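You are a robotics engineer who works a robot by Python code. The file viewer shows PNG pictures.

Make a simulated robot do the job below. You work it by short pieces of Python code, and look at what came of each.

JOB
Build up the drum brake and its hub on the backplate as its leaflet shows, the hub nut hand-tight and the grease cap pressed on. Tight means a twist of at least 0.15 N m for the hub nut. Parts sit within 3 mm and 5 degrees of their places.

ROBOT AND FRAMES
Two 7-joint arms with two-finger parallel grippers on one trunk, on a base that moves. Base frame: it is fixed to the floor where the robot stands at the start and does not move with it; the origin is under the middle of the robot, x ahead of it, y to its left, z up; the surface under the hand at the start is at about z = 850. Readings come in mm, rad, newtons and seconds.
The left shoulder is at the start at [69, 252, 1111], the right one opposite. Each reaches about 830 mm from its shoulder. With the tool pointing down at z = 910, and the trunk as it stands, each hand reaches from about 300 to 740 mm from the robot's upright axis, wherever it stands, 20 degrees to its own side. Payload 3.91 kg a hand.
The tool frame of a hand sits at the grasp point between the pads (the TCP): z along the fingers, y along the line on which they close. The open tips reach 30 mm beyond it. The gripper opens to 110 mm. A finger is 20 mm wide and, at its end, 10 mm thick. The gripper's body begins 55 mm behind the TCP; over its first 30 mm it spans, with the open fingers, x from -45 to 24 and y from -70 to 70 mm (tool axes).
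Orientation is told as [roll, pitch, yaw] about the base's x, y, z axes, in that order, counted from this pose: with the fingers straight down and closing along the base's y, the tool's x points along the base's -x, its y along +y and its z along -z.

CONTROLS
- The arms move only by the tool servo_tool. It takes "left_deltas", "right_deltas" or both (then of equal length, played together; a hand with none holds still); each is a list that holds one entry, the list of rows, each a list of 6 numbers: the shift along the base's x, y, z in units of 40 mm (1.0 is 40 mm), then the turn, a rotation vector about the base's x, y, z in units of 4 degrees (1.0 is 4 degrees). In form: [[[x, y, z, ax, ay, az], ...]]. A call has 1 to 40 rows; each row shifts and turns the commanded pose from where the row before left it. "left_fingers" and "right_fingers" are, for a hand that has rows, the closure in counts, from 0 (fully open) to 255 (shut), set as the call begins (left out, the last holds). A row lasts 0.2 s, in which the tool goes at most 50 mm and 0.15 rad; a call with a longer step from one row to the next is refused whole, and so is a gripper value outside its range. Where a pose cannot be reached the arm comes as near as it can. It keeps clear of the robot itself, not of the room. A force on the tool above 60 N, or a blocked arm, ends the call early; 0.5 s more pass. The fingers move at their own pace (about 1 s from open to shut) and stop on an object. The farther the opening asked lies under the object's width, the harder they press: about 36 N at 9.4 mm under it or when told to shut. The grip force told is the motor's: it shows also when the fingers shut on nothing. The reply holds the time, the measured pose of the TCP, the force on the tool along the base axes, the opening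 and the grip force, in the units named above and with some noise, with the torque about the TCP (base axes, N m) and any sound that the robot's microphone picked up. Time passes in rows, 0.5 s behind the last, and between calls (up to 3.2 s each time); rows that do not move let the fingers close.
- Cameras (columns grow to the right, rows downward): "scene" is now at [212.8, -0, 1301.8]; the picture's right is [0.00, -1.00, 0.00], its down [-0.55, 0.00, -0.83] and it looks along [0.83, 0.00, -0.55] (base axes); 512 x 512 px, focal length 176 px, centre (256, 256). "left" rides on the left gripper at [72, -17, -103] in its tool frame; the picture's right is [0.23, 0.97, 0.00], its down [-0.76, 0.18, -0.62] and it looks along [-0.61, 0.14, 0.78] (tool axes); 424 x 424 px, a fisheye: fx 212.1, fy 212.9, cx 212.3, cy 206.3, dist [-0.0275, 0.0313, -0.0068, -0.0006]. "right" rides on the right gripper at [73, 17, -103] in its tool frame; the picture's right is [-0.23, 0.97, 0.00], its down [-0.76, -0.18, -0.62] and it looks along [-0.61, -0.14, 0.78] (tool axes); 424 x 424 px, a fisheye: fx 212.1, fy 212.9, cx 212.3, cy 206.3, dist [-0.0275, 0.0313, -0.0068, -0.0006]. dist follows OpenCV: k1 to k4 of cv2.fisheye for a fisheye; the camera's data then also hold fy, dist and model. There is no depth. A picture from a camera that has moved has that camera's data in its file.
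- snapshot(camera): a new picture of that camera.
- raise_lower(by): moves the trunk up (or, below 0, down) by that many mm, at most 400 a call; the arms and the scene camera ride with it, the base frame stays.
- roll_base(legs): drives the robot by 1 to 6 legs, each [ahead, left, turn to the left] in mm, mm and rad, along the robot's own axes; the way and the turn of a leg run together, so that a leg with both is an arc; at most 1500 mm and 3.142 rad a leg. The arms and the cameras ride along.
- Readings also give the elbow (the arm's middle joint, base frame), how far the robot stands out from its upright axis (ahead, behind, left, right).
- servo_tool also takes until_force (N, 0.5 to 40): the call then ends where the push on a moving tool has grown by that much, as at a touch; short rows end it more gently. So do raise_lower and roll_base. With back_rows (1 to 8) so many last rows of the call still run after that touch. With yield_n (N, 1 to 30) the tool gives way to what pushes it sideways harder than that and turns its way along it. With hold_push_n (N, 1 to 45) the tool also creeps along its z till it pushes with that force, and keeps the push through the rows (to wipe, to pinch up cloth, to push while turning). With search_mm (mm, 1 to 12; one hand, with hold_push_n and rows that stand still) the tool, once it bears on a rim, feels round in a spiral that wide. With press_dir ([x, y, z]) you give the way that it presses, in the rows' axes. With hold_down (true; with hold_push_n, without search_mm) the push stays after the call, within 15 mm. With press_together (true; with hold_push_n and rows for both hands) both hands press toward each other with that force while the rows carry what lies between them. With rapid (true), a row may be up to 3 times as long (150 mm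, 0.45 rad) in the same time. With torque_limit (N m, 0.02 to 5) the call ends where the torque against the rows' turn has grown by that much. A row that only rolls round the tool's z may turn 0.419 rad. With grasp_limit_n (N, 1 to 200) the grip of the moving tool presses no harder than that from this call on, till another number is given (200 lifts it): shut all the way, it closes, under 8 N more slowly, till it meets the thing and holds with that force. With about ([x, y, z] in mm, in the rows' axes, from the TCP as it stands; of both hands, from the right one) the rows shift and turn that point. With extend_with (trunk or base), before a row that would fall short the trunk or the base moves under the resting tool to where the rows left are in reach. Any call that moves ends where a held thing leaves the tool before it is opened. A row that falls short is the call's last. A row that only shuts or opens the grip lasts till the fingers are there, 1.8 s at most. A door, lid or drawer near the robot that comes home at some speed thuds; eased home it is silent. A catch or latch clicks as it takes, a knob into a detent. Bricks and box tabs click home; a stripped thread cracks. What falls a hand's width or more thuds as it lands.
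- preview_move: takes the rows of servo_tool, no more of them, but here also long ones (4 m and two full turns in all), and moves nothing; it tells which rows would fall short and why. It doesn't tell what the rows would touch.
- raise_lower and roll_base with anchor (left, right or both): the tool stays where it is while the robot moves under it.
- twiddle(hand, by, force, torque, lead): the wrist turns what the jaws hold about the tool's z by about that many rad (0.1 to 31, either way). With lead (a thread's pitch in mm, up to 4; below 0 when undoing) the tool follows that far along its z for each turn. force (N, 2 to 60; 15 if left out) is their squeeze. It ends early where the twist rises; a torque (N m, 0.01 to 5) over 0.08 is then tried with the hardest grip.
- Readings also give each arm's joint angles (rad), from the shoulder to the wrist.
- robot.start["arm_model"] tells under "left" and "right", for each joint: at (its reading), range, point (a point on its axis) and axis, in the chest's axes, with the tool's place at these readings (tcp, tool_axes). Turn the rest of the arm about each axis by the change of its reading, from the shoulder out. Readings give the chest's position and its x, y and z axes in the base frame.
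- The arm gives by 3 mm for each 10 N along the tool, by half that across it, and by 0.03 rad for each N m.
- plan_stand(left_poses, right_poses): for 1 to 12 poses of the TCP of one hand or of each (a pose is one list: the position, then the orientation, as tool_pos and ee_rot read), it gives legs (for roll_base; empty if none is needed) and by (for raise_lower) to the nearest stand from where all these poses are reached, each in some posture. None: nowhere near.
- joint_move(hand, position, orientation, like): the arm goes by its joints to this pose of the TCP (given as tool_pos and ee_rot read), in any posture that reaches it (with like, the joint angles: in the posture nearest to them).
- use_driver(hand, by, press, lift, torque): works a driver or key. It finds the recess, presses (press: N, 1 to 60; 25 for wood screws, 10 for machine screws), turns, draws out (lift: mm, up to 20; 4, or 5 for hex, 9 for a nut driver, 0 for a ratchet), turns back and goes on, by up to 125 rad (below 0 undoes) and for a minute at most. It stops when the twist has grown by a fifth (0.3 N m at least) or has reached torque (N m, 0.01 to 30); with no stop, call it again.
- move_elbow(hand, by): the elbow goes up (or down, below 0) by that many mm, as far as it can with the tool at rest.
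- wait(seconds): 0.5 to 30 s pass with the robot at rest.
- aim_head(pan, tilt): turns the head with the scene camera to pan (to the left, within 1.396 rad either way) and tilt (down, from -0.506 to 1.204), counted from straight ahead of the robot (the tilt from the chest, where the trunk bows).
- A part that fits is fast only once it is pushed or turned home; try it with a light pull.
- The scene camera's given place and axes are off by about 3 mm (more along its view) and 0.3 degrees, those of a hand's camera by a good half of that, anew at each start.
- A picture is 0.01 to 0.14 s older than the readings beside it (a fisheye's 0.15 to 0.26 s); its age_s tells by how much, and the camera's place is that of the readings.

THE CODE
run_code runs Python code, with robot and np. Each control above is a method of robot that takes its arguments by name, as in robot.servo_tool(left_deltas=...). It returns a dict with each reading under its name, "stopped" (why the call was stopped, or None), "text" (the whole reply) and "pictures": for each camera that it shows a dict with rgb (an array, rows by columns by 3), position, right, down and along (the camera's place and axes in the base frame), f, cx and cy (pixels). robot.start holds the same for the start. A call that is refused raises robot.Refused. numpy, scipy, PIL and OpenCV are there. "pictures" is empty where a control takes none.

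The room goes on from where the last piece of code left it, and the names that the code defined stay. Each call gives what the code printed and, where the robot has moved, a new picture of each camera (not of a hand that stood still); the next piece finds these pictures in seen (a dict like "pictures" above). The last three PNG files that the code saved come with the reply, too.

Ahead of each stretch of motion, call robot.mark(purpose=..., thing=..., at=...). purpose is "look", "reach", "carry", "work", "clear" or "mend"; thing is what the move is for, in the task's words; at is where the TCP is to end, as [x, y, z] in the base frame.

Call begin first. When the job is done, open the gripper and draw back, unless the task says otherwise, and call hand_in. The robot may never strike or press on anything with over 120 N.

Request:
begin()

```text
The code runs in /workdir/runs/start0.
clock: 0.0
left_tool_pos: [350.3, 103.6, 1200.8]
left_ee_rot: [-0.002, 0.0, 0.0]
left_contact_force: [0.1, -0.1, 0.2]
left_wrist_torque: [-0.01, 0.02, 0.01]
left_finger_gap: 109.9
left_gripper_force: 0.1
left_joint angles: [2.477, 0.461, -1.108, 1.892, -0.97, 2.011, -1.484]
left_elbow: [350.6, 377.8, 1244.2]
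right_tool_pos: [347.4, -256.4, 1211.7]
right_ee_rot: [0.0, -0.001, 0.0]
right_contact_force: [-0.6, -0.7, 1.0]
right_wrist_torque: [-0.03, 0.0, 0.01]
right_finger_gap: 110.2
right_gripper_force: 0.1
right_joint angles: [0.372, 2.386, 0.747, 1.976, -0.632, 1.621, -2.33]
right_elbow: [124.5, -465.2, 1361.5]
trunk travel left (down, up): [-375.0, 139.0]
robot x, y, heading: [0.7, -0.2, 0.001]
stands out: [428.0, 300.0, 448.0, 545.0]
chest position: [51.7, -0.6, 1120.8]
chest axes: [[0.8749, 0.0, -0.4843], [0.0, 1.0, 0.0], [0.4843, 0.0, 0.8749]]
head pan, tilt: [0.0, 0.585]
at 0 s; pictures: scene, right, left
```

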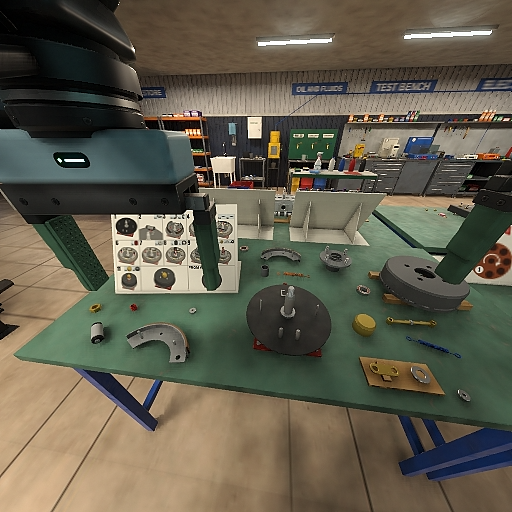

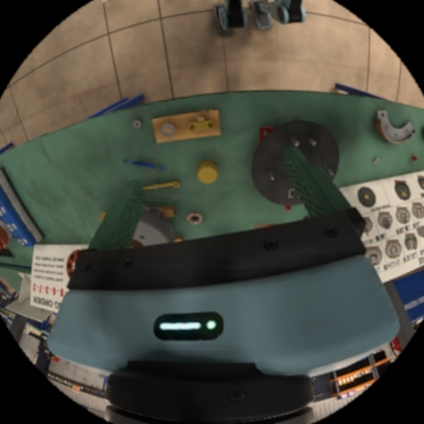

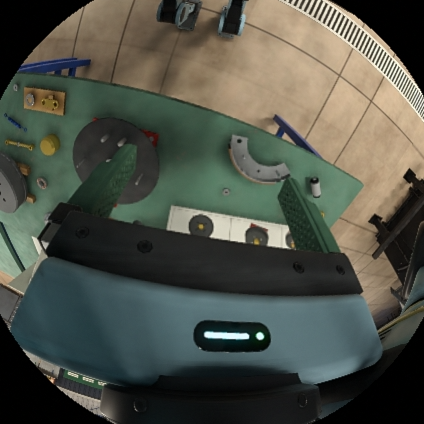

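```python
import numpy as np, cv2, json
from PIL import Image
print(robot.start.keys())
print([m for m in dir(robot) if not m.startswith('_')])
for k,p in robot.start['pictures'].items():
    print(k,{a:(b if a!='rgb' else b.shape) for a,b in p.items()})
print(robot.start['arm_model'])
def crop(p,box,s=4,name='c.png'):
    im=Image.fromarray(p['rgb']).crop(box)
    im=im.resize((im.width*s,im.height*s),Image.LANCZOS); im.save(name)
S=robot.start['pictures']
crop(S['scene'],(80,190,300,380),5,'a.png')
crop(S['scene'],(230,230,512,420),4,'b.png')
```

```text
dict_keys(['stopped', 'text', 'clock', 'left_tool_pos', 'left_ee_rot', 'left_contact_force', 'left_wrist_torque', 'left_finger_gap', 'left_gripper_force', 'left_joint angles', 'left_elbow', 'right_tool_pos', 'right_ee_rot', 'right_contact_force', 'right_wrist_torque', 'right_finger_gap', 'right_gripper_force', 'right_joint angles', 'right_elbow', 'trunk travel left (down, up)', 'robot x, y, heading', 'stands out', 'chest position', 'chest axes', 'head pan, tilt', 'pictures', 'arm_model'])
['Refused', 'start']
scene {'position': array([ 212.8,   -0. , 1301.8]), 'right': array([ 0., -1.,  0.]), 'down': array([-0.552 ,  0.    , -0.8338]), 'along': array([ 0.8338,  0.    , -0.552 ]), 'f': 176.3, 'cx': 256.0, 'cy': 256.0, 'age_s': 0.014, 'rgb': (512, 512, 3)}
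right {'position': array([ 275.8, -238.6, 1313.7]), 'right': array([ 2.268e-01,  9.740e-01, -8.000e-04]), 'down': array([ 0.7618, -0.1769,  0.6232]), 'along': array([ 0.6068, -0.142 , -0.782 ]), 'f': 212.1, 'cx': 212.3, 'cy': 206.3, 'fy': 212.9, 'dist': array([-0.0275,  0.0313, -0.0068, -0.0006]), 'model': 'fisheye', 'age_s': 0.194, 'rgb': (424, 424, 3)}
left {'position': array([ 277.1,   87.4, 1303.1]), 'right': array([-2.283e-01,  9.735e-01, -9.000e-04]), 'down': array([0.7624, 0.1794, 0.6219]), 'along': array([ 0.6056,  0.1414, -0.7831]), 'f': 212.1, 'cx': 212.3, 'cy': 206.3, 'fy': 212.9, 'dist': array([-0.0275,  0.0313, -0.0068, -0.0006]), 'model': 'fisheye', 'age_s': 0.184, 'rgb': (424, 424, 3)}
{'left': {'at': [2.47715, 0.46129, -1.10828, 1.89211, -0.97075, 2.00992, -1.48336], 'range': [[-1.15192, 2.96706], [-0.40143, 2.56563], [-2.56563, 2.56563], [0.03491, 2.51327], [-2.86234, 2.86234], [-2.00713, 2.00713], [-3.00197, 3.00197]], 'point': [[20.0, 182.0, 0.0], [20.0, 252.0, 0.0], [75.1, 296.4, 70.4], [200.6, 376.1, 252.3], [188.3, 292.6, 310.9], [131.0, 104.4, 381.1], [157.6, 104.3, 333.0]], 'axis': [[0.0, -1.0, 0.0], [-0.7872, 0.0, 0.6167], [-0.5522, -0.445, -0.705], [0.827, -0.3996, -0.3956], [0.2747, 0.9009, -0.336], [0.8719, -0.086, 0.4821], [-0.4838, 0.0019, 0.8752]], 'slides': [False, False, False, False, False, False, False], 'tcp': [222.9, 104.0, 214.8], 'tool_axes': [[-0.8752, -0.0014, -0.4837], [-0.0003, 1.0, -0.0023], [0.4838, -0.0019, -0.8752]]}, 'right': {'at': [0.37123, 2.38517, 0.74735, 1.97624, -0.63198, 1.62089, -2.32932], 'range': [[-1.15192, 2.96706], [-0.40143, 2.56563], [-2.56563, 2.56563], [0.03491, 2.51327], [-2.86234, 2.86234], [-2.00713, 2.00713], [-3.00197, 3.00197]], 'point': [[20.0, -182.0, 0.0], [20.0, -252.0, 0.0], [-6.3, -320.5, 67.7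], [-52.3, -465.6, 246.6], [3.2, -407.4, 310.6], [123.6, -255.9, 389.3], [150.3, -255.9, 341.1]], 'axis': [[0.0, -1.0, 0.0], [-0.9319, 0.0, -0.3627], [-0.2638, -0.6864, 0.6777], [-0.816, 0.5334, 0.2226], [0.5767, 0.725, 0.3766], [-0.6351, 0.6878, -0.3516], [0.4844, 0.0, -0.8749]], 'slides': [False, False, False, False, False, False, False], 'tcp': [215.7, -255.9, 223.0], 'tool_axes': [[-0.8749, 0.0, -0.4844], [0.0, 1.0, 0.0], [0.4844, 0.0, -0.8749]]}}
at 0 s; pictures: a.png, b.png
```

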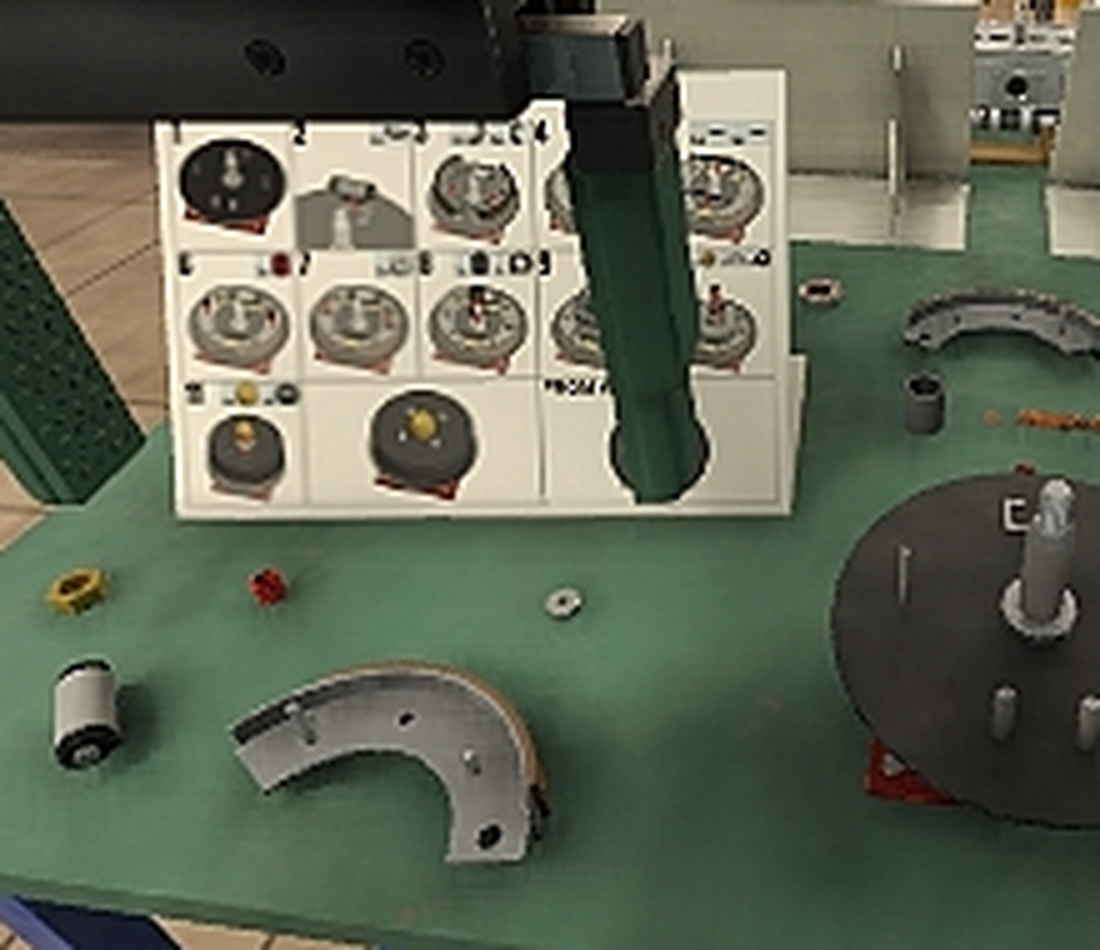

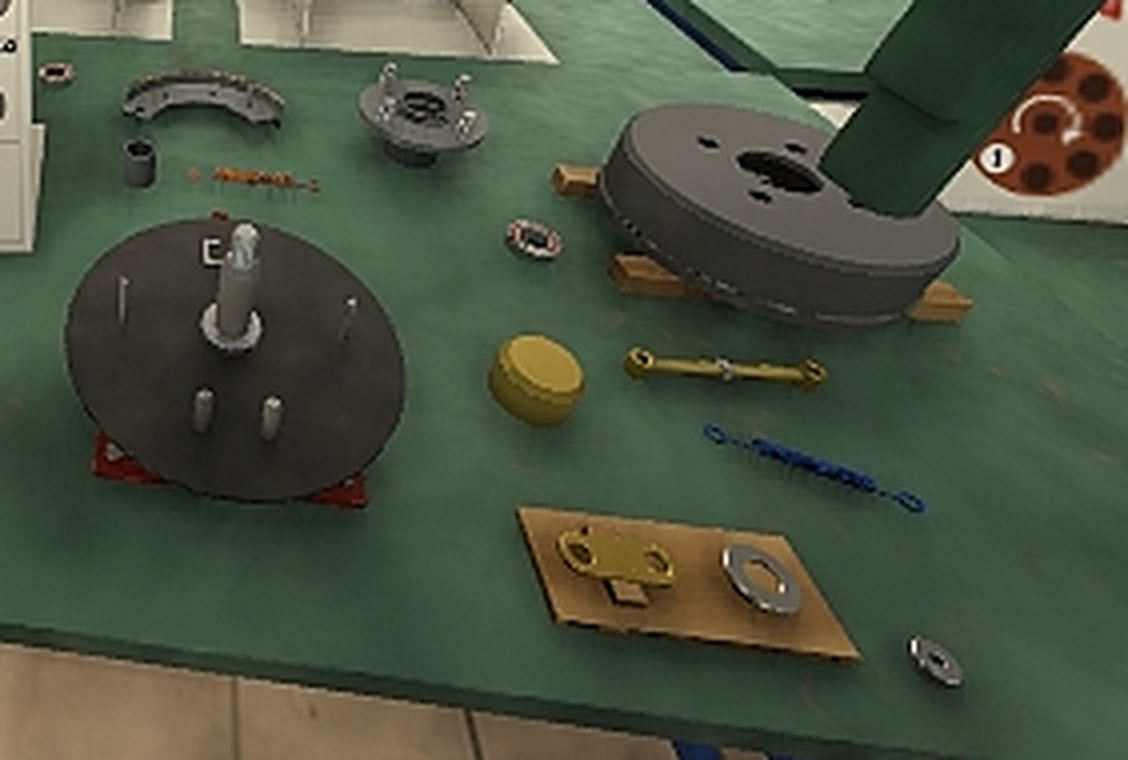

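```python
lib = r'''
import numpy as np, cv2, pickle, os
from PIL import Image, ImageDraw
from scipy.spatial.transform import Rotation as Rot, Slerp
from scipy.optimize import least_squares
np.set_printoptions(precision=2,suppress=True,linewidth=160)
R0=np.diag([-1.,1,-1])
A=lambda *a: np.array(a if len(a)>1 else a[0],float)
unit=lambda v: A(v)/np.linalg.norm(v)
def rpy2R(r): return Rot.from_euler('xyz',r).as_matrix()@R0
def R2rpy(R): return Rot.from_matrix(R@R0.T).as_euler('xyz')
def RD(yaw=0,pitch=0,roll=0): return rpy2R(np.radians([roll,pitch,yaw]))
def Rz(d): return Rot.from_euler('z',d,degrees=True).as_matrix()
def Rax(ax,d): return Rot.from_rotvec(unit(ax)*np.radians(d)).as_matrix()
def camM(p): return np.array([p['right'],p['down'],p['along']],float)
def ray(p,uv):
    uv=np.atleast_2d(A(uv))
    x=(uv[:,0]-p['cx'])/p['f']; y=(uv[:,1]-p['cy'])/p.get('fy',p['f'])
    if p.get('model')=='fisheye':
        k=p['dist']; td=np.hypot(x,y); t=td.copy()
        for _ in range(12):
            t=td/(1+k[0]*t**2+k[1]*t**4+k[2]*t**6+k[3]*t**8)
        s=np.sin(t)/np.maximum(td,1e-9); d=np.c_[x*s,y*s,np.cos(t)]
    else: d=np.c_[x,y,np.ones(len(x))]
    d=d@camM(p); d/=np.linalg.norm(d,axis=1)[:,None]
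    return d.squeeze()
def proj(p,P):
    P=A(P); sh=P.shape[:-1]; c=(P.reshape(-1,3)-p['position'])@camM(p).T
    if p.get('model')=='fisheye':
        k=p['dist']; r=np.hypot(c[:,0],c[:,1]); t=np.arctan2(r,c[:,2])
        td=t*(1+k[0]*t**2+k[1]*t**4+k[2]*t**6+k[3]*t**8); td=np.where(t>1.6,5,td); s=td/np.maximum(r,1e-9)
        x,y=c[:,0]*s,c[:,1]*s
    else:
        z=np.maximum(c[:,2],1e-6); x,y=c[:,0]/z,c[:,1]/z
    return np.c_[p['cx']+p['f']*x,p['cy']+p.get('fy',p['f'])*y].reshape(sh+(2,))
def onz(p,uv,z):
    d=np.atleast_2d(ray(p,uv)); t=(z-p['position'][2])/d[:,2]
    return (p['position']+d*t[:,None]).squeeze()
def tri(obs):
    M=np.zeros((3,3)); b=np.zeros(3)
    for p,uv in obs:
        d=ray(p,uv); Q=np.eye(3)-np.outer(d,d); M+=Q; b+=Q@p['position']
    X=np.linalg.solve(M,b)
    return X,[float(np.round(np.linalg.norm(proj(p,X)-A(uv)),2)) for p,uv in obs]
def samp(p,P):
    uv=proj(p,P).astype(np.float32)
    return cv2.remap(p['rgb'],uv[...,0],uv[...,1],cv2.INTER_CUBIC)
def gam(im,g): return (255*(np.clip(im,0,255)/255.)**g).astype(np.uint8)
def plane(p,o,ex,ey,w,h,s):
    u,v=np.meshgrid((np.arange(int(w*s))+.5)/s-w/2,(np.arange(int(h*s))+.5)/s-h/2)
    return samp(p,A(o)+u[...,None]*A(ex)+v[...,None]*A(ey))
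def top(p,c,half=60,s=6,grid=10,g=0.8,marks=(),name=None):
    # view from above on plane z=c[2]; up = +x, left = +y
    im=gam(plane(p,c,[0,-1,0],[-1,0,0],2*half,2*half,s),g); I=Image.fromarray(im); d=ImageDraw.Draw(I,'RGBA')
    f=lambda x,y:((c[1]+half-y)*s,(c[0]+half-x)*s)
    if grid:
        for x in np.arange(np.ceil((c[0]-half)/grid)*grid,c[0]+half,grid):
            v=f(x,0)[1]; d.line([0,v,I.width,v],fill=(255,255,255,45)); d.text((1,v-5),'%d'%x,fill=(255,255,0))
        for y in np.arange(np.ceil((c[1]-half)/grid)*grid,c[1]+half,grid):
            u=f(0,y)[0]; d.line([u,0,u,I.height],fill=(255,255,255,45)); d.text((u-9,1),'%d'%y,fill=(255,255,0))
    for m in marks:
        u,v=f(m[0],m[1]); r=(m[2] if len(m)>2 else 0)*s
        d.line([u-3,v,u+3,v],fill=(255,0,255)); d.line([u,v-3,u,v+3],fill=(255,0,255))
        if r: d.ellipse([u-r,v-r,u+r,v+r],outline=(255,0,255))
    if name: I.save(name)
    return I
def zoom(p,box,s=6,g=0.8,grid=10,pts=(),curves=(),name=None):
    x0,y0,x1,y1=[int(b) for b in box]
    I=Image.fromarray(gam(p['rgb'],g)).crop((x0,y0,x1,y1)); I=I.resize((I.width*s,I.height*s),Image.BICUBIC); d=ImageDraw.Draw(I,'RGBA')
    f=lambda u,v:((u-x0+.5)*s,(v-y0+.5)*s)
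    if grid:
        for u in range(-(-x0//grid)*grid,x1,grid):
            a=f(u,0)[0]; d.line([a,0,a,I.height],fill=(255,255,255,35)); d.text((a-8,1),str(u),fill=(255,255,0))
        for v in range(-(-y0//grid)*grid,y1,grid):
            a=f(0,v)[1]; d.line([0,a,I.width,a],fill=(255,255,255,35)); d.text((1,a-5),str(v),fill=(255,255,0))
    for P in pts:
        u,v=f(*proj(p,P)); d.line([u-4,v,u+4,v],fill=(255,0,255)); d.line([u,v-4,u,v+4],fill=(255,0,255))
    for C in curves:
        d.line([f(*q) for q in proj(p,C)],fill=(255,0,255,200))
    if name: I.save(name)
    return I
def zat(p,P,h=40,s=8,**k):
    u,v=proj(p,P); return zoom(p,(u-h,v-h,u-h+2*h,v-h+2*h),s,**k)
def circ(c,r,n=48,R=np.eye(3)):
    t=np.linspace(0,2*np.pi,n); return A(c)+(np.c_[r*np.cos(t),r*np.sin(t),0*t])@R.T
def row(ims,name,cols=None):
    cols=cols or len(ims); w=max(i.width for i in ims); h=max(i.height for i in ims)
    O=Image.new('RGB',(w*cols,h*(-(-len(ims)//cols))))
    for k,i in enumerate(ims): O.paste(i,(w*(k%cols),h*(k//cols)))
    O.save(name)
'''
open('lib.py','w').write(lib); exec(lib)
r=robot.snapshot(camera='scene'); print(r.keys()); print(r['text'])
def snap(cam,n=4):
    ps=[robot.snapshot(camera=cam)['pictures'][cam] for _ in range(n)]
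    p=dict(ps[-1]); p['rgb']=np.round(np.mean([q['rgb'] for q in ps],0)).astype(np.uint8)
    for k in ('position','right','down','along'): p[k]=np.mean([q[k] for q in ps],0)
    return p
P={}
for c in ('scene','left','right'): P['0'+c]=snap(c,6)
top(P['0scene'],[650,0,850],half=650,s=0.9,grid=100,name='a.png')
top(P['0right'],[550,-250,850],half=300,s=1.8,grid=50,name='b.png')
top(P['0left'],[500,200,850],half=400,s=1.4,grid=50,name='c.png')
```

```text
dict_keys(['stopped', 'text', 'taken', 'pictures'])
taken
at 0 s; pictures: a.png, b.png, c.png
```

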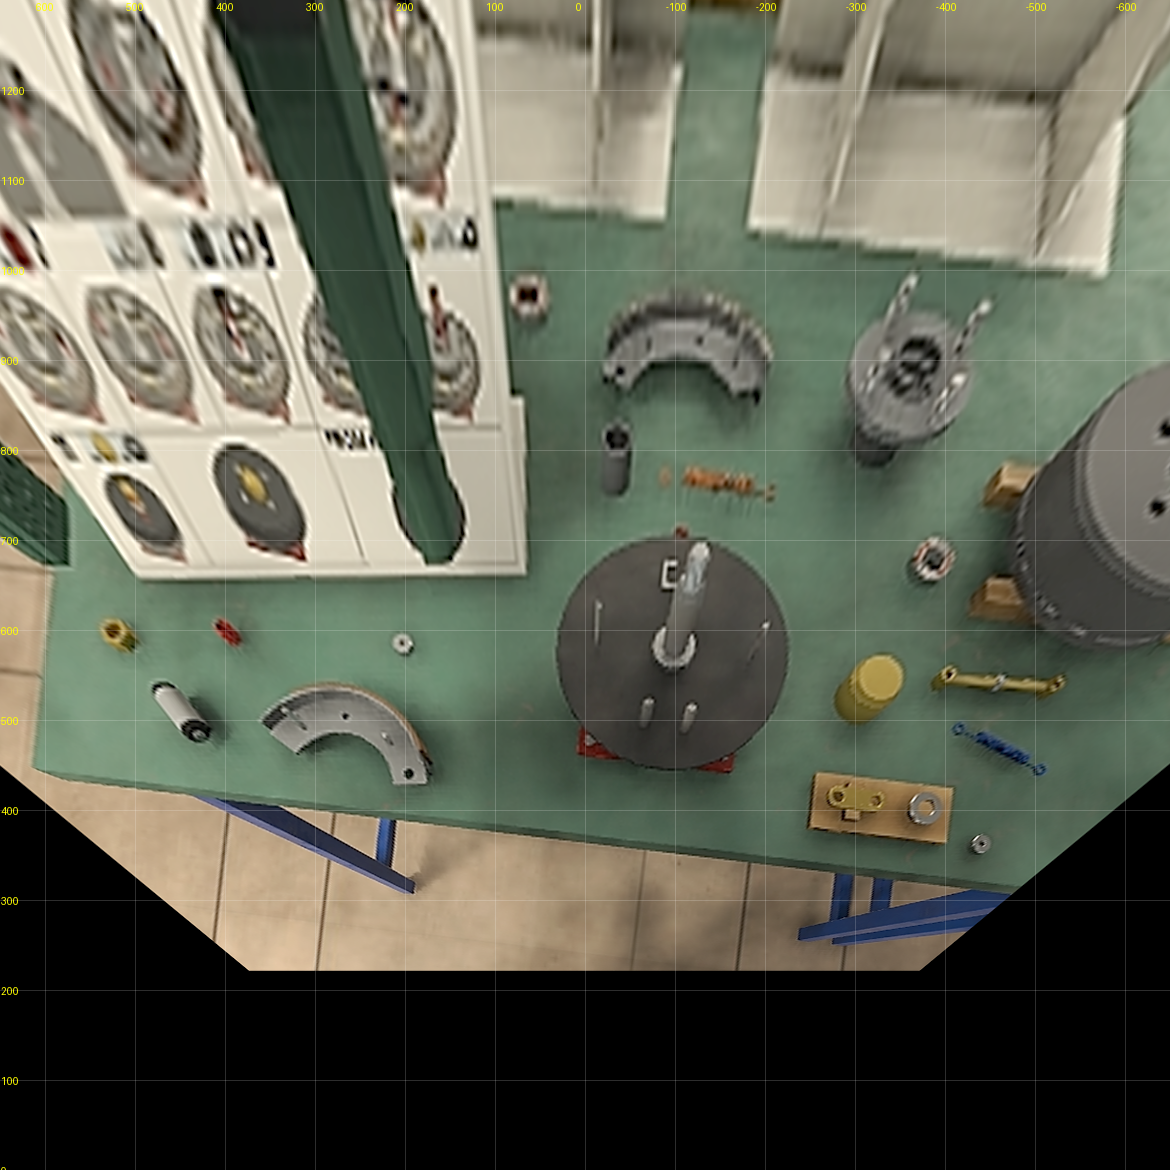

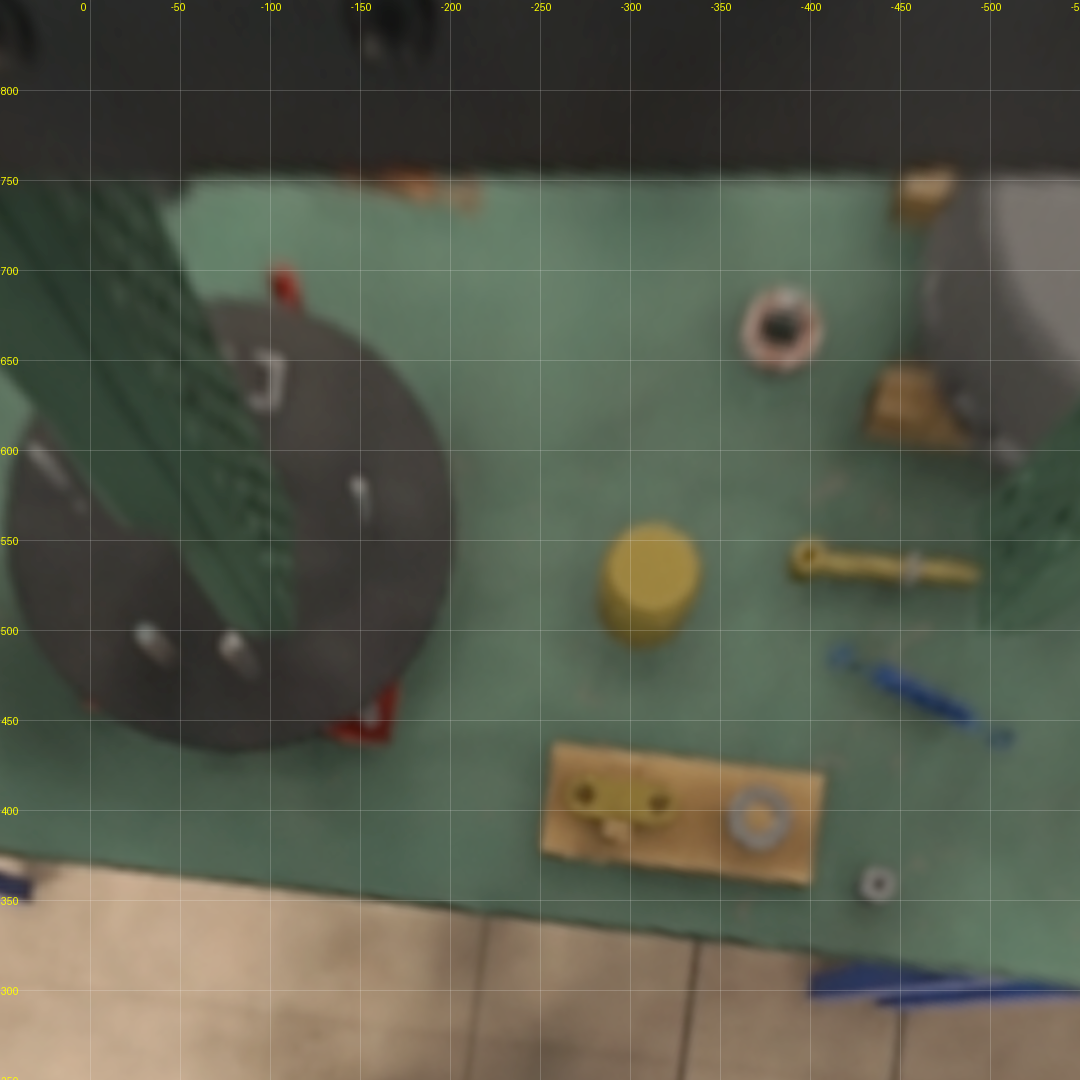

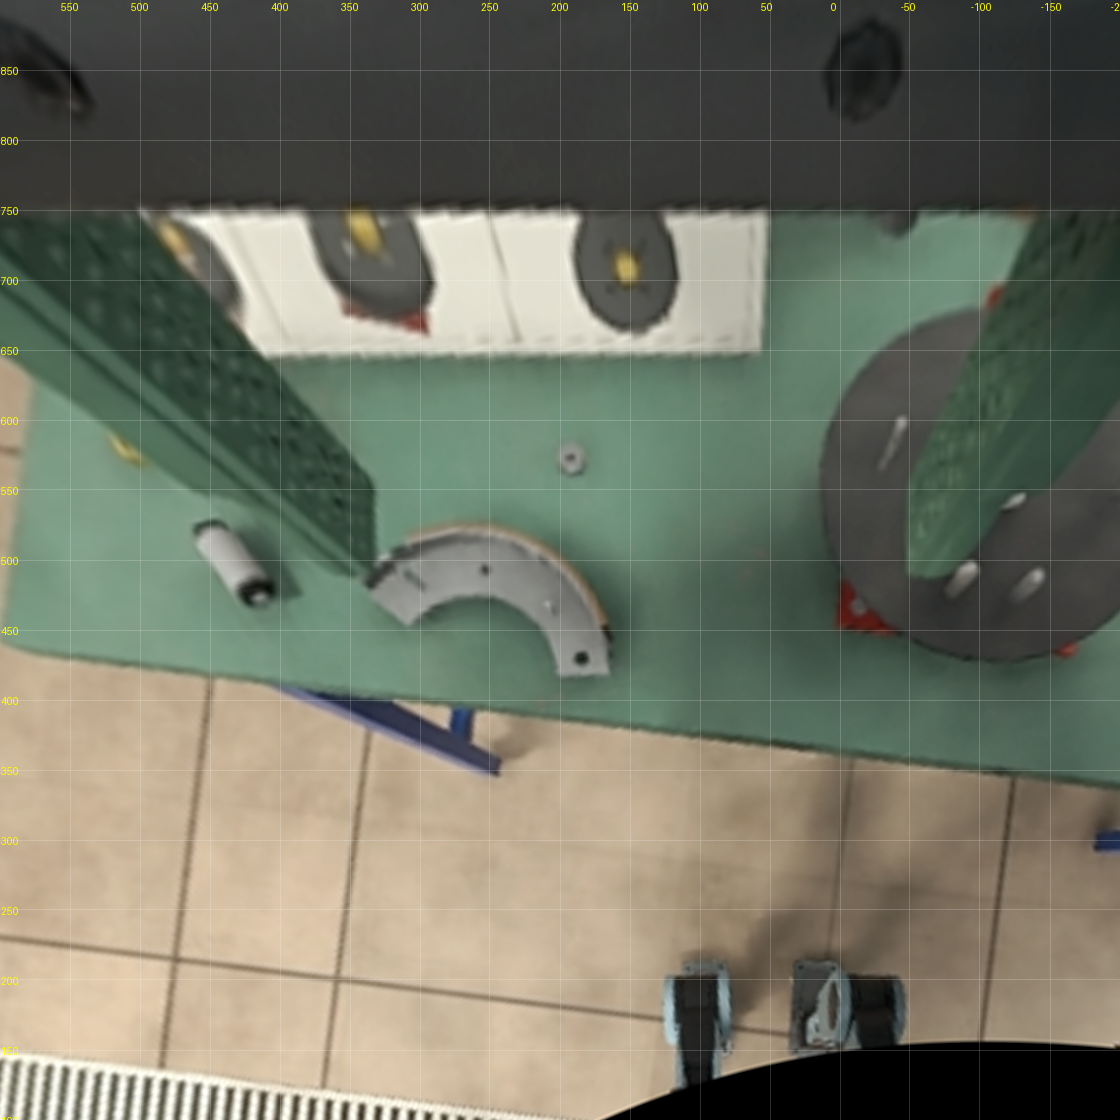

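```python
lib2 = r'''
ST=dict(robot.start) if 'ST' not in globals() else ST
def upd(r,show=True,hand=None):
    for k,v in r.items():
        if k not in('pictures',): ST[k]=v
    if show:
        for h in ([hand] if hand else ['left','right']):
            print(h,'pos',A(ST[h+'_tool_pos']),'rpy',np.degrees(ST[h+'_ee_rot']),'F',A(ST[h+'_contact_force']),'T',A(ST[h+'_wrist_torque']),'gap',ST[h+'_finger_gap'],'gf',ST[h+'_gripper_force'])
        ex=[l for l in r['text'].split('\n') if not l.startswith(('left_','right_','clock','trunk travel','robot x','stands out','chest','head pan'))]
        print('   t=%.1f'%ST['clock'],'stopped:',r['stopped'],ex)
    return r
pos=lambda h:A(ST[h+'_tool_pos'])
ori=lambda h:rpy2R(ST[h+'_ee_rot'])
def path_rows(p0,Rs0,wps,v=36,w=6.0,blend=25,minrows=2,vend=None):
    # wps: list of (pos,R or None); smooth path with rounded corners and eased ends
    Ps=[A(p0)]; Rs=[Rs0]
    for p,R in wps: Ps.append(A(p)); Rs.append(Rs[-1] if R is None else R)
    L=[0]
    for i in range(1,len(Ps)):
        a=np.degrees(Rot.from_matrix(Rs[i]@Rs[i-1].T).magnitude())
        L.append(L[-1]+max(np.linalg.norm(Ps[i]-Ps[i-1])/v,a/w,1e-3))
    L=A(L); T=L[-1]; sl=Slerp(L,Rot.from_matrix(np.array(Rs))); Ps=np.array(Ps)
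    ramp=min(2.0,max(T,0.3)**.5*1.2); n=max(minrows,int(np.ceil(T+ramp)))
    tt=(np.arange(n*20)+.5)/20; vel=np.minimum(1,np.minimum(tt,n-tt)/min(ramp,n/2)); s=np.r_[0,np.cumsum(vel)]; s=(s/s[-1]*T)[::20]
    out=[]; b=blend/v
    for si in s:
        bb=min(b,si,T-si); ss=np.clip(si+np.linspace(-bb,bb,9),0,T)
        out.append((np.array([np.interp(ss,L,Ps[:,k]).mean() for k in range(3)]),sl(ss).mean().as_matrix()))
    rows=[]
    for (pa,Ra),(pb,Rb) in zip(out[:-1],out[1:]):
        rows.append([float(x) for x in np.r_[(pb-pa)/40,np.degrees(Rot.from_matrix(Rb@Ra.T).as_rotvec())/4]])
    return rows
def cnt(gap): return int(np.clip(round(255*(1-gap/110.)),0,255))
Z6=[0.]*6
def servo(h,rows,gap=None,show=True,**k):
    if gap is not None: k[h+'_fingers']=cnt(gap)
    while rows:
        n=len(rows) if len(rows)<=40 else (len(rows)+1)//2 if len(rows)<=80 else 40
        r=robot.servo_tool(**{h+'_deltas':[rows[:n]]},**k); rows=rows[n:]; upd(r,show and (not rows or r['stopped']),h)
        if r['stopped']: break
    return r
def go(h,wps,gap=None,v=36,w=6.,blend=25,still=0,**k):
    return servo(h,path_rows(pos(h),ori(h),wps,v,w,blend)+[Z6]*still,gap,**k)
def rel(h,d,rv=(0,0,0),n=None,gap=None,still=0,**k):
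    d=A(d); rv=A(rv); n=n or max(1,int(np.ceil(max(np.linalg.norm(d)/10,np.linalg.norm(rv)/4))))
    return servo(h,[[float(x) for x in np.r_[d/40/n,rv/4/n]]]*n+[Z6]*still,gap,**k)
def prev(h,wps,**k):
    r=robot.preview_move(**{h+'_deltas':[path_rows(pos(h),ori(h),wps,v=60,w=10)[:40]]}); print(r['text']); return r
def mark(purpose,thing,at): robot.mark(purpose=purpose,thing=thing,at=[float(x) for x in at])
def snap(cam,n=4):
    ps=[robot.snapshot(camera=cam)['pictures'][cam] for _ in range(n)]
    p=dict(ps[-1]); p['rgb']=np.round(np.mean([q['rgb'] for q in ps],0)).astype(np.uint8)
    for k in ('position','right','down','along'): p[k]=np.mean([q[k] for q in ps],0)
    p['cam']=cam
    if cam!='scene': p['tcp']=pos(cam); p['R']=ori(cam); p['gap']=ST[cam+'_finger_gap']
    return p
'''
open('lib2.py','w').write(lib2); exec(lib2)
for c in ('scene','left','right'): P['0'+c]=snap(c,6)
wp=[([660,290,1090],RD(0,-45))]
prev('left',wp)
```

```text
every row is in reach
at 0 s; pictures: scene
```

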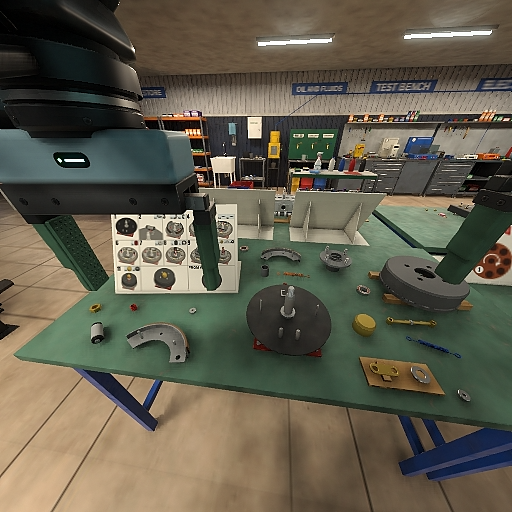

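```python
wp=[([645,285,1085],RD(0,-45))]
mark('look','leaflet',wp[-1][0])
go('left',wp)
P['1left']=snap('left',8); P['1scene']=snap('scene',6)
zoom(P['1left'],(0,0,424,280),3,g=1,grid=0,name='a.png')
```

```text
left pos [ 645.   285.4 1085.8] rpy [  0.11 -44.75  -0.23] F [ 0.1 -0.1 -0.2] T [-0.03  0.01  0.  ] gap 109.9 gf 0.0
   t=3.0 stopped: None ["left joints allow a turn about the tool's z of: [0.873, -5.934]"]
at 3 s; pictures: scene, left, a.png
```

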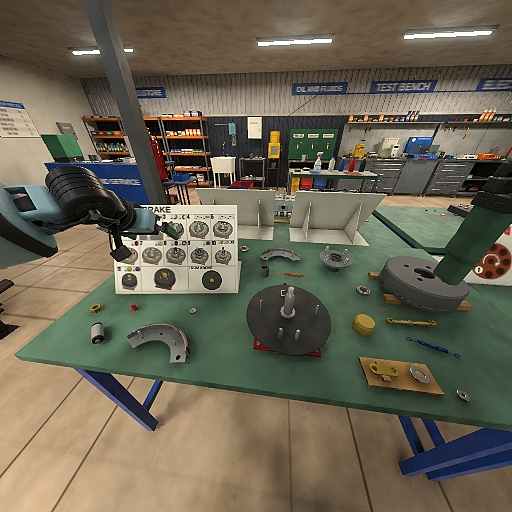

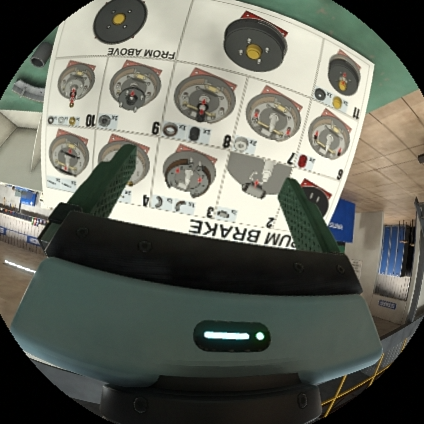

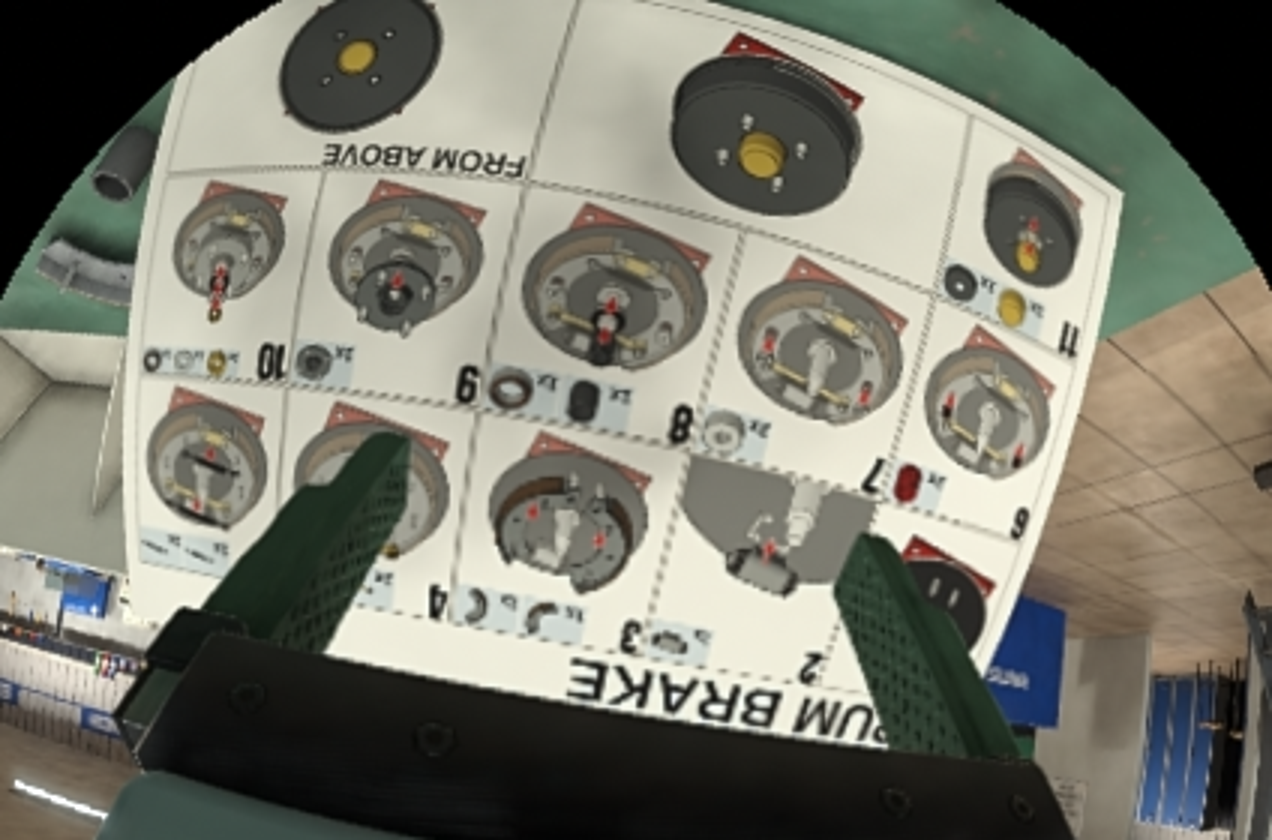

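```python
zoom(P['1scene'],(105,195,250,300),7,g=1,name='b.png')
L1=P['1left']
def leaf(p,u=0,v=150,w=470,h=330,s=3,tilt=30,O=(655,277,852)):
    ev=A(np.sin(np.radians(tilt)),0,np.cos(np.radians(tilt))); eu=A(0,-1,0)
    return Image.fromarray(plane(p,A(O)+u*eu+v*ev,eu,-ev,w,h,s))
leaf(L1).save('a.png')
```

```text
at 3 s; pictures: b.png, a.png
```

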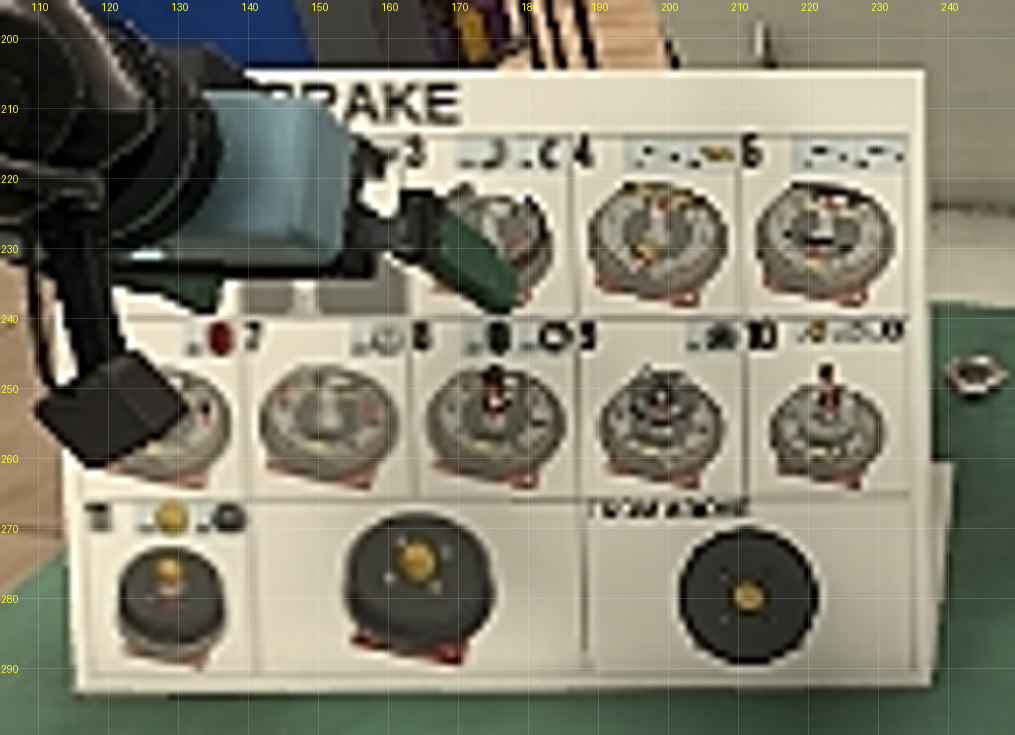

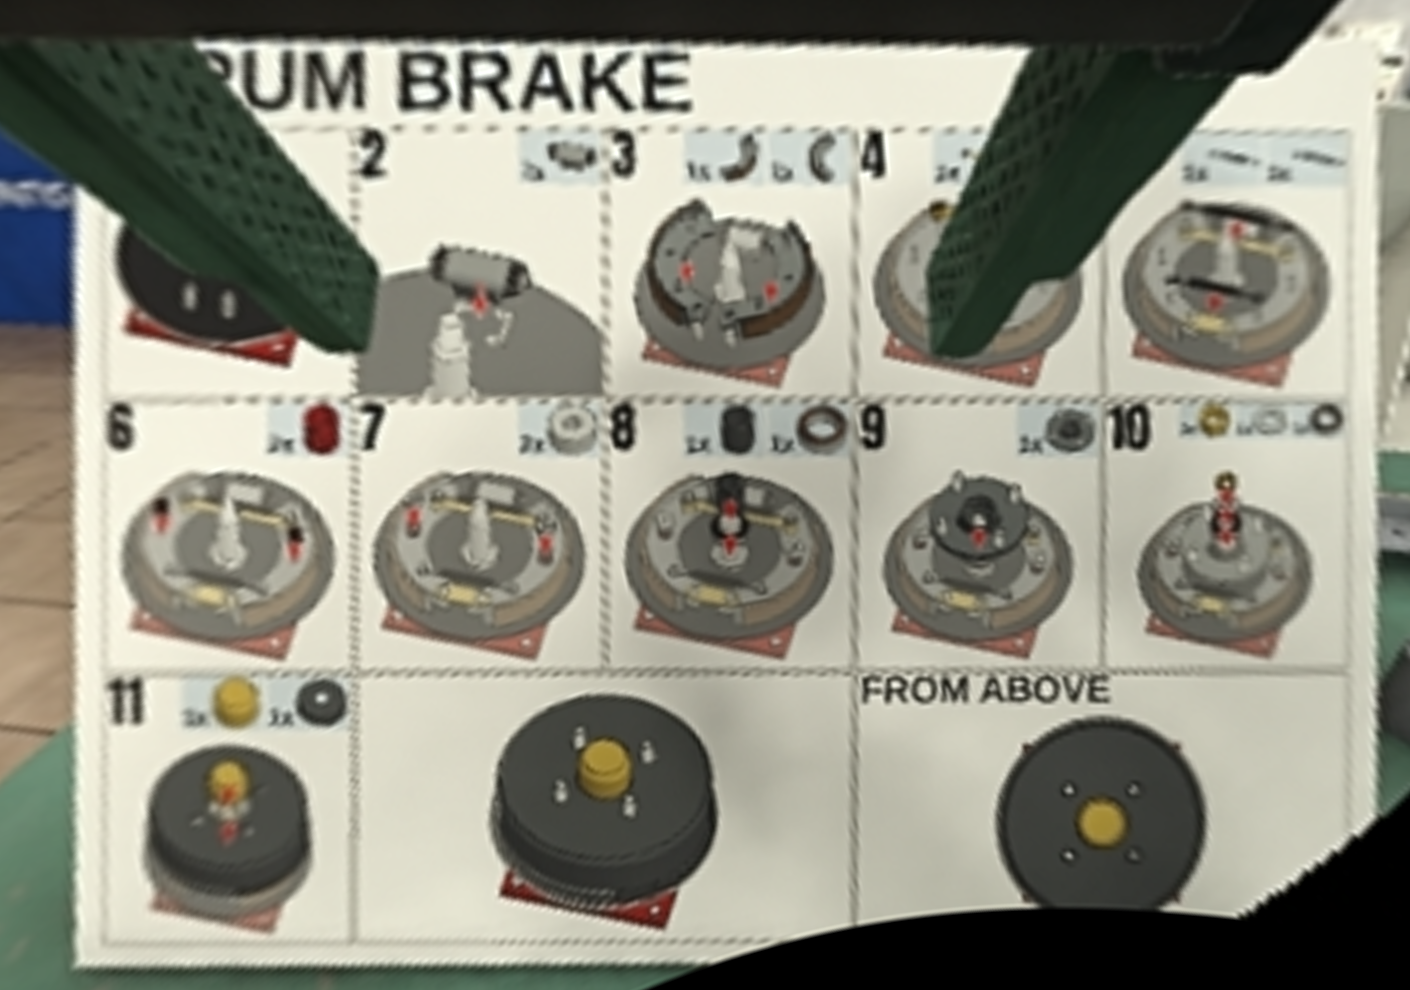

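```python
ev=A(.5,0,.866); eu=A(0,-1,0); O=A(655,277,852); nn=A(-.866,0,.5)
def lp(px,py): return O+(px/3-235)*eu+(150+165-py/3)*ev
for (px,py),suv in [((857,674),(187.7,265.7)),((1102,402),(210.6,239.8)),((1101,823),(211.2,279.7)),((605,770),(164,274.6)),((1352,132),(234.2,213.7)),((857,132),(186,213.7))]:
    X,e=tri([(L1,proj(L1,lp(px,py))),(P['1scene'],suv)]); print(X,e,(X-O)@nn)
R=RD(0,-50); C=O+118*eu+192*ev+166*nn; T=C-R@A(72,-17,-103); print(T,[(T+R@A(sx,0,30)-O)@nn for sx in(-10,10)])
prev('left',[(T,R)])
```

```text
[685.46 229.59 948.24] [2.46, 0.77] 21.740455274836222
[ 734.62  152.16 1018.02] [3.6, 1.25] 14.055426281303369
[666.   152.97 904.05] [1.9, 0.65] 16.49604866190448
[662.95 304.23 930.5 ] [0.99, 0.32] 32.362932359339425
[ 780.44   71.5  1091.77] [3.34, 1.44] 11.252031932036104
[ 778.76  230.68 1092.24] [4.34, 1.7] 12.947554620855172
[ 732.43  176.   1090.22] [np.float64(20.77804151510489), np.float64(24.250678483686073)]
every row is in reach
at 3 s; pictures: scene
```

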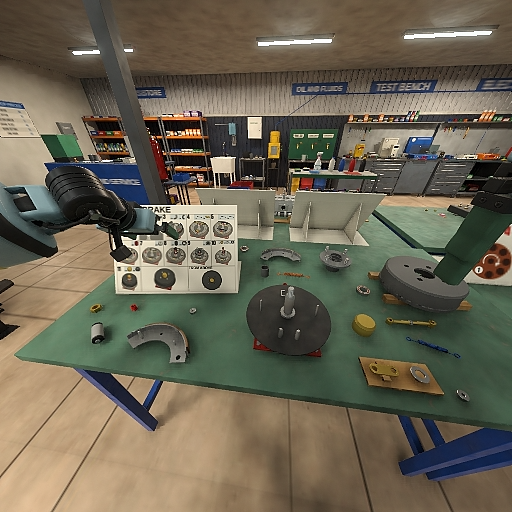

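```python
R=RD(0,-50); C=O+122*eu+180*ev+185*nn; T=C-R@A(72,-17,-103)
mark('look','leaflet',T)
go('left',[(T,R)],v=25)
P['2left']=L2=snap('left',8)
leaf(L2,u=110,v=190,w=270,h=220,s=5,O=O+10*nn).save('a.png')
```

```text
left pos [ 710.5  173.  1089. ] rpy [  0.   -50.13  -0.06] F [ 0.3 -0.2 -0.1] T [-0.02  0.02  0.  ] gap 109.9 gf 0.0
   t=5.0 stopped: None ["left joints allow a turn about the tool's z of: [1.047, -5.585]"]
at 5 s; pictures: scene, left, a.png
```

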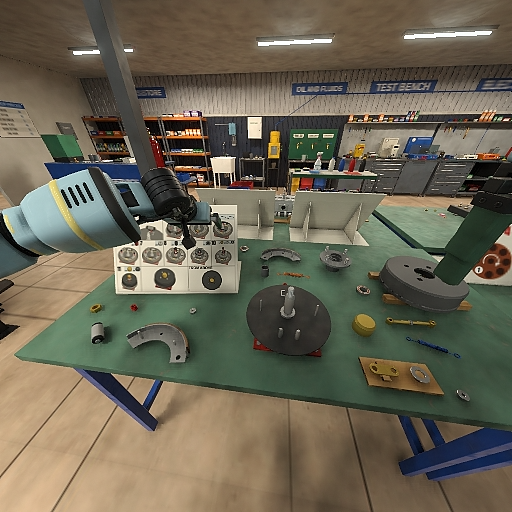

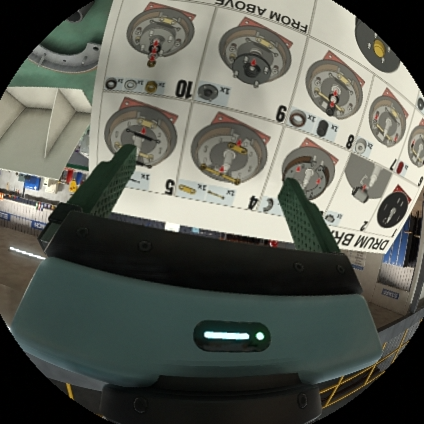

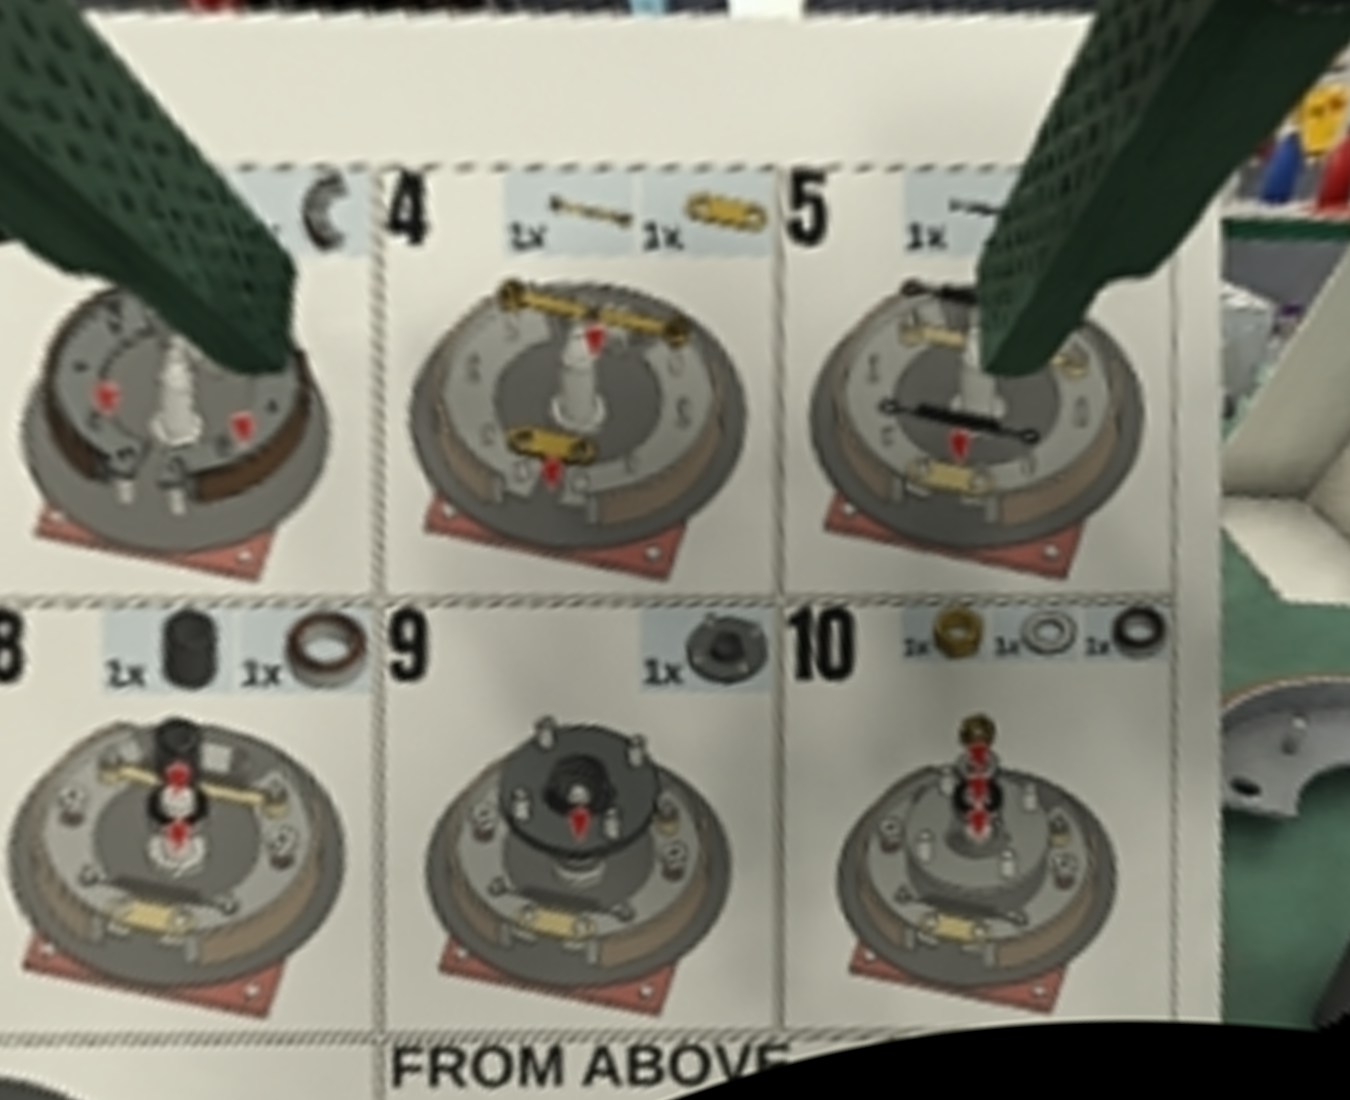

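```python
from PIL import ImageEnhance
def sat(I,k=2.5,g=.6): return ImageEnhance.Color(Image.fromarray(gam(np.array(I),g))).enhance(k)
row([sat(leaf(L1,u=173,v=226,w=90,h=95,s=7)),sat(leaf(L2,u=171,v=222,w=90,h=95,s=7,O=O+10*nn))],'a.png')
row([sat(leaf(L1,u=-75,v=226,w=90,h=95,s=7),1.2,.8),sat(leaf(L1,u=8,v=226,w=90,h=95,s=7),1.2,.8),sat(leaf(L1,u=-158,v=136,w=90,h=95,s=7),1.2,1),sat(leaf(L1,u=-75,v=136,w=90,h=95,s=7),1.2,1)],'b.png',2)
row([sat(leaf(L1,u=-158,v=46,w=90,h=95,s=7),1.2,.7),sat(leaf(L1,u=8,v=136,w=90,h=95,s=7),1.2,.8)],'c.png',2)
```

```text
at 5 s; pictures: a.png, b.png, c.png
```

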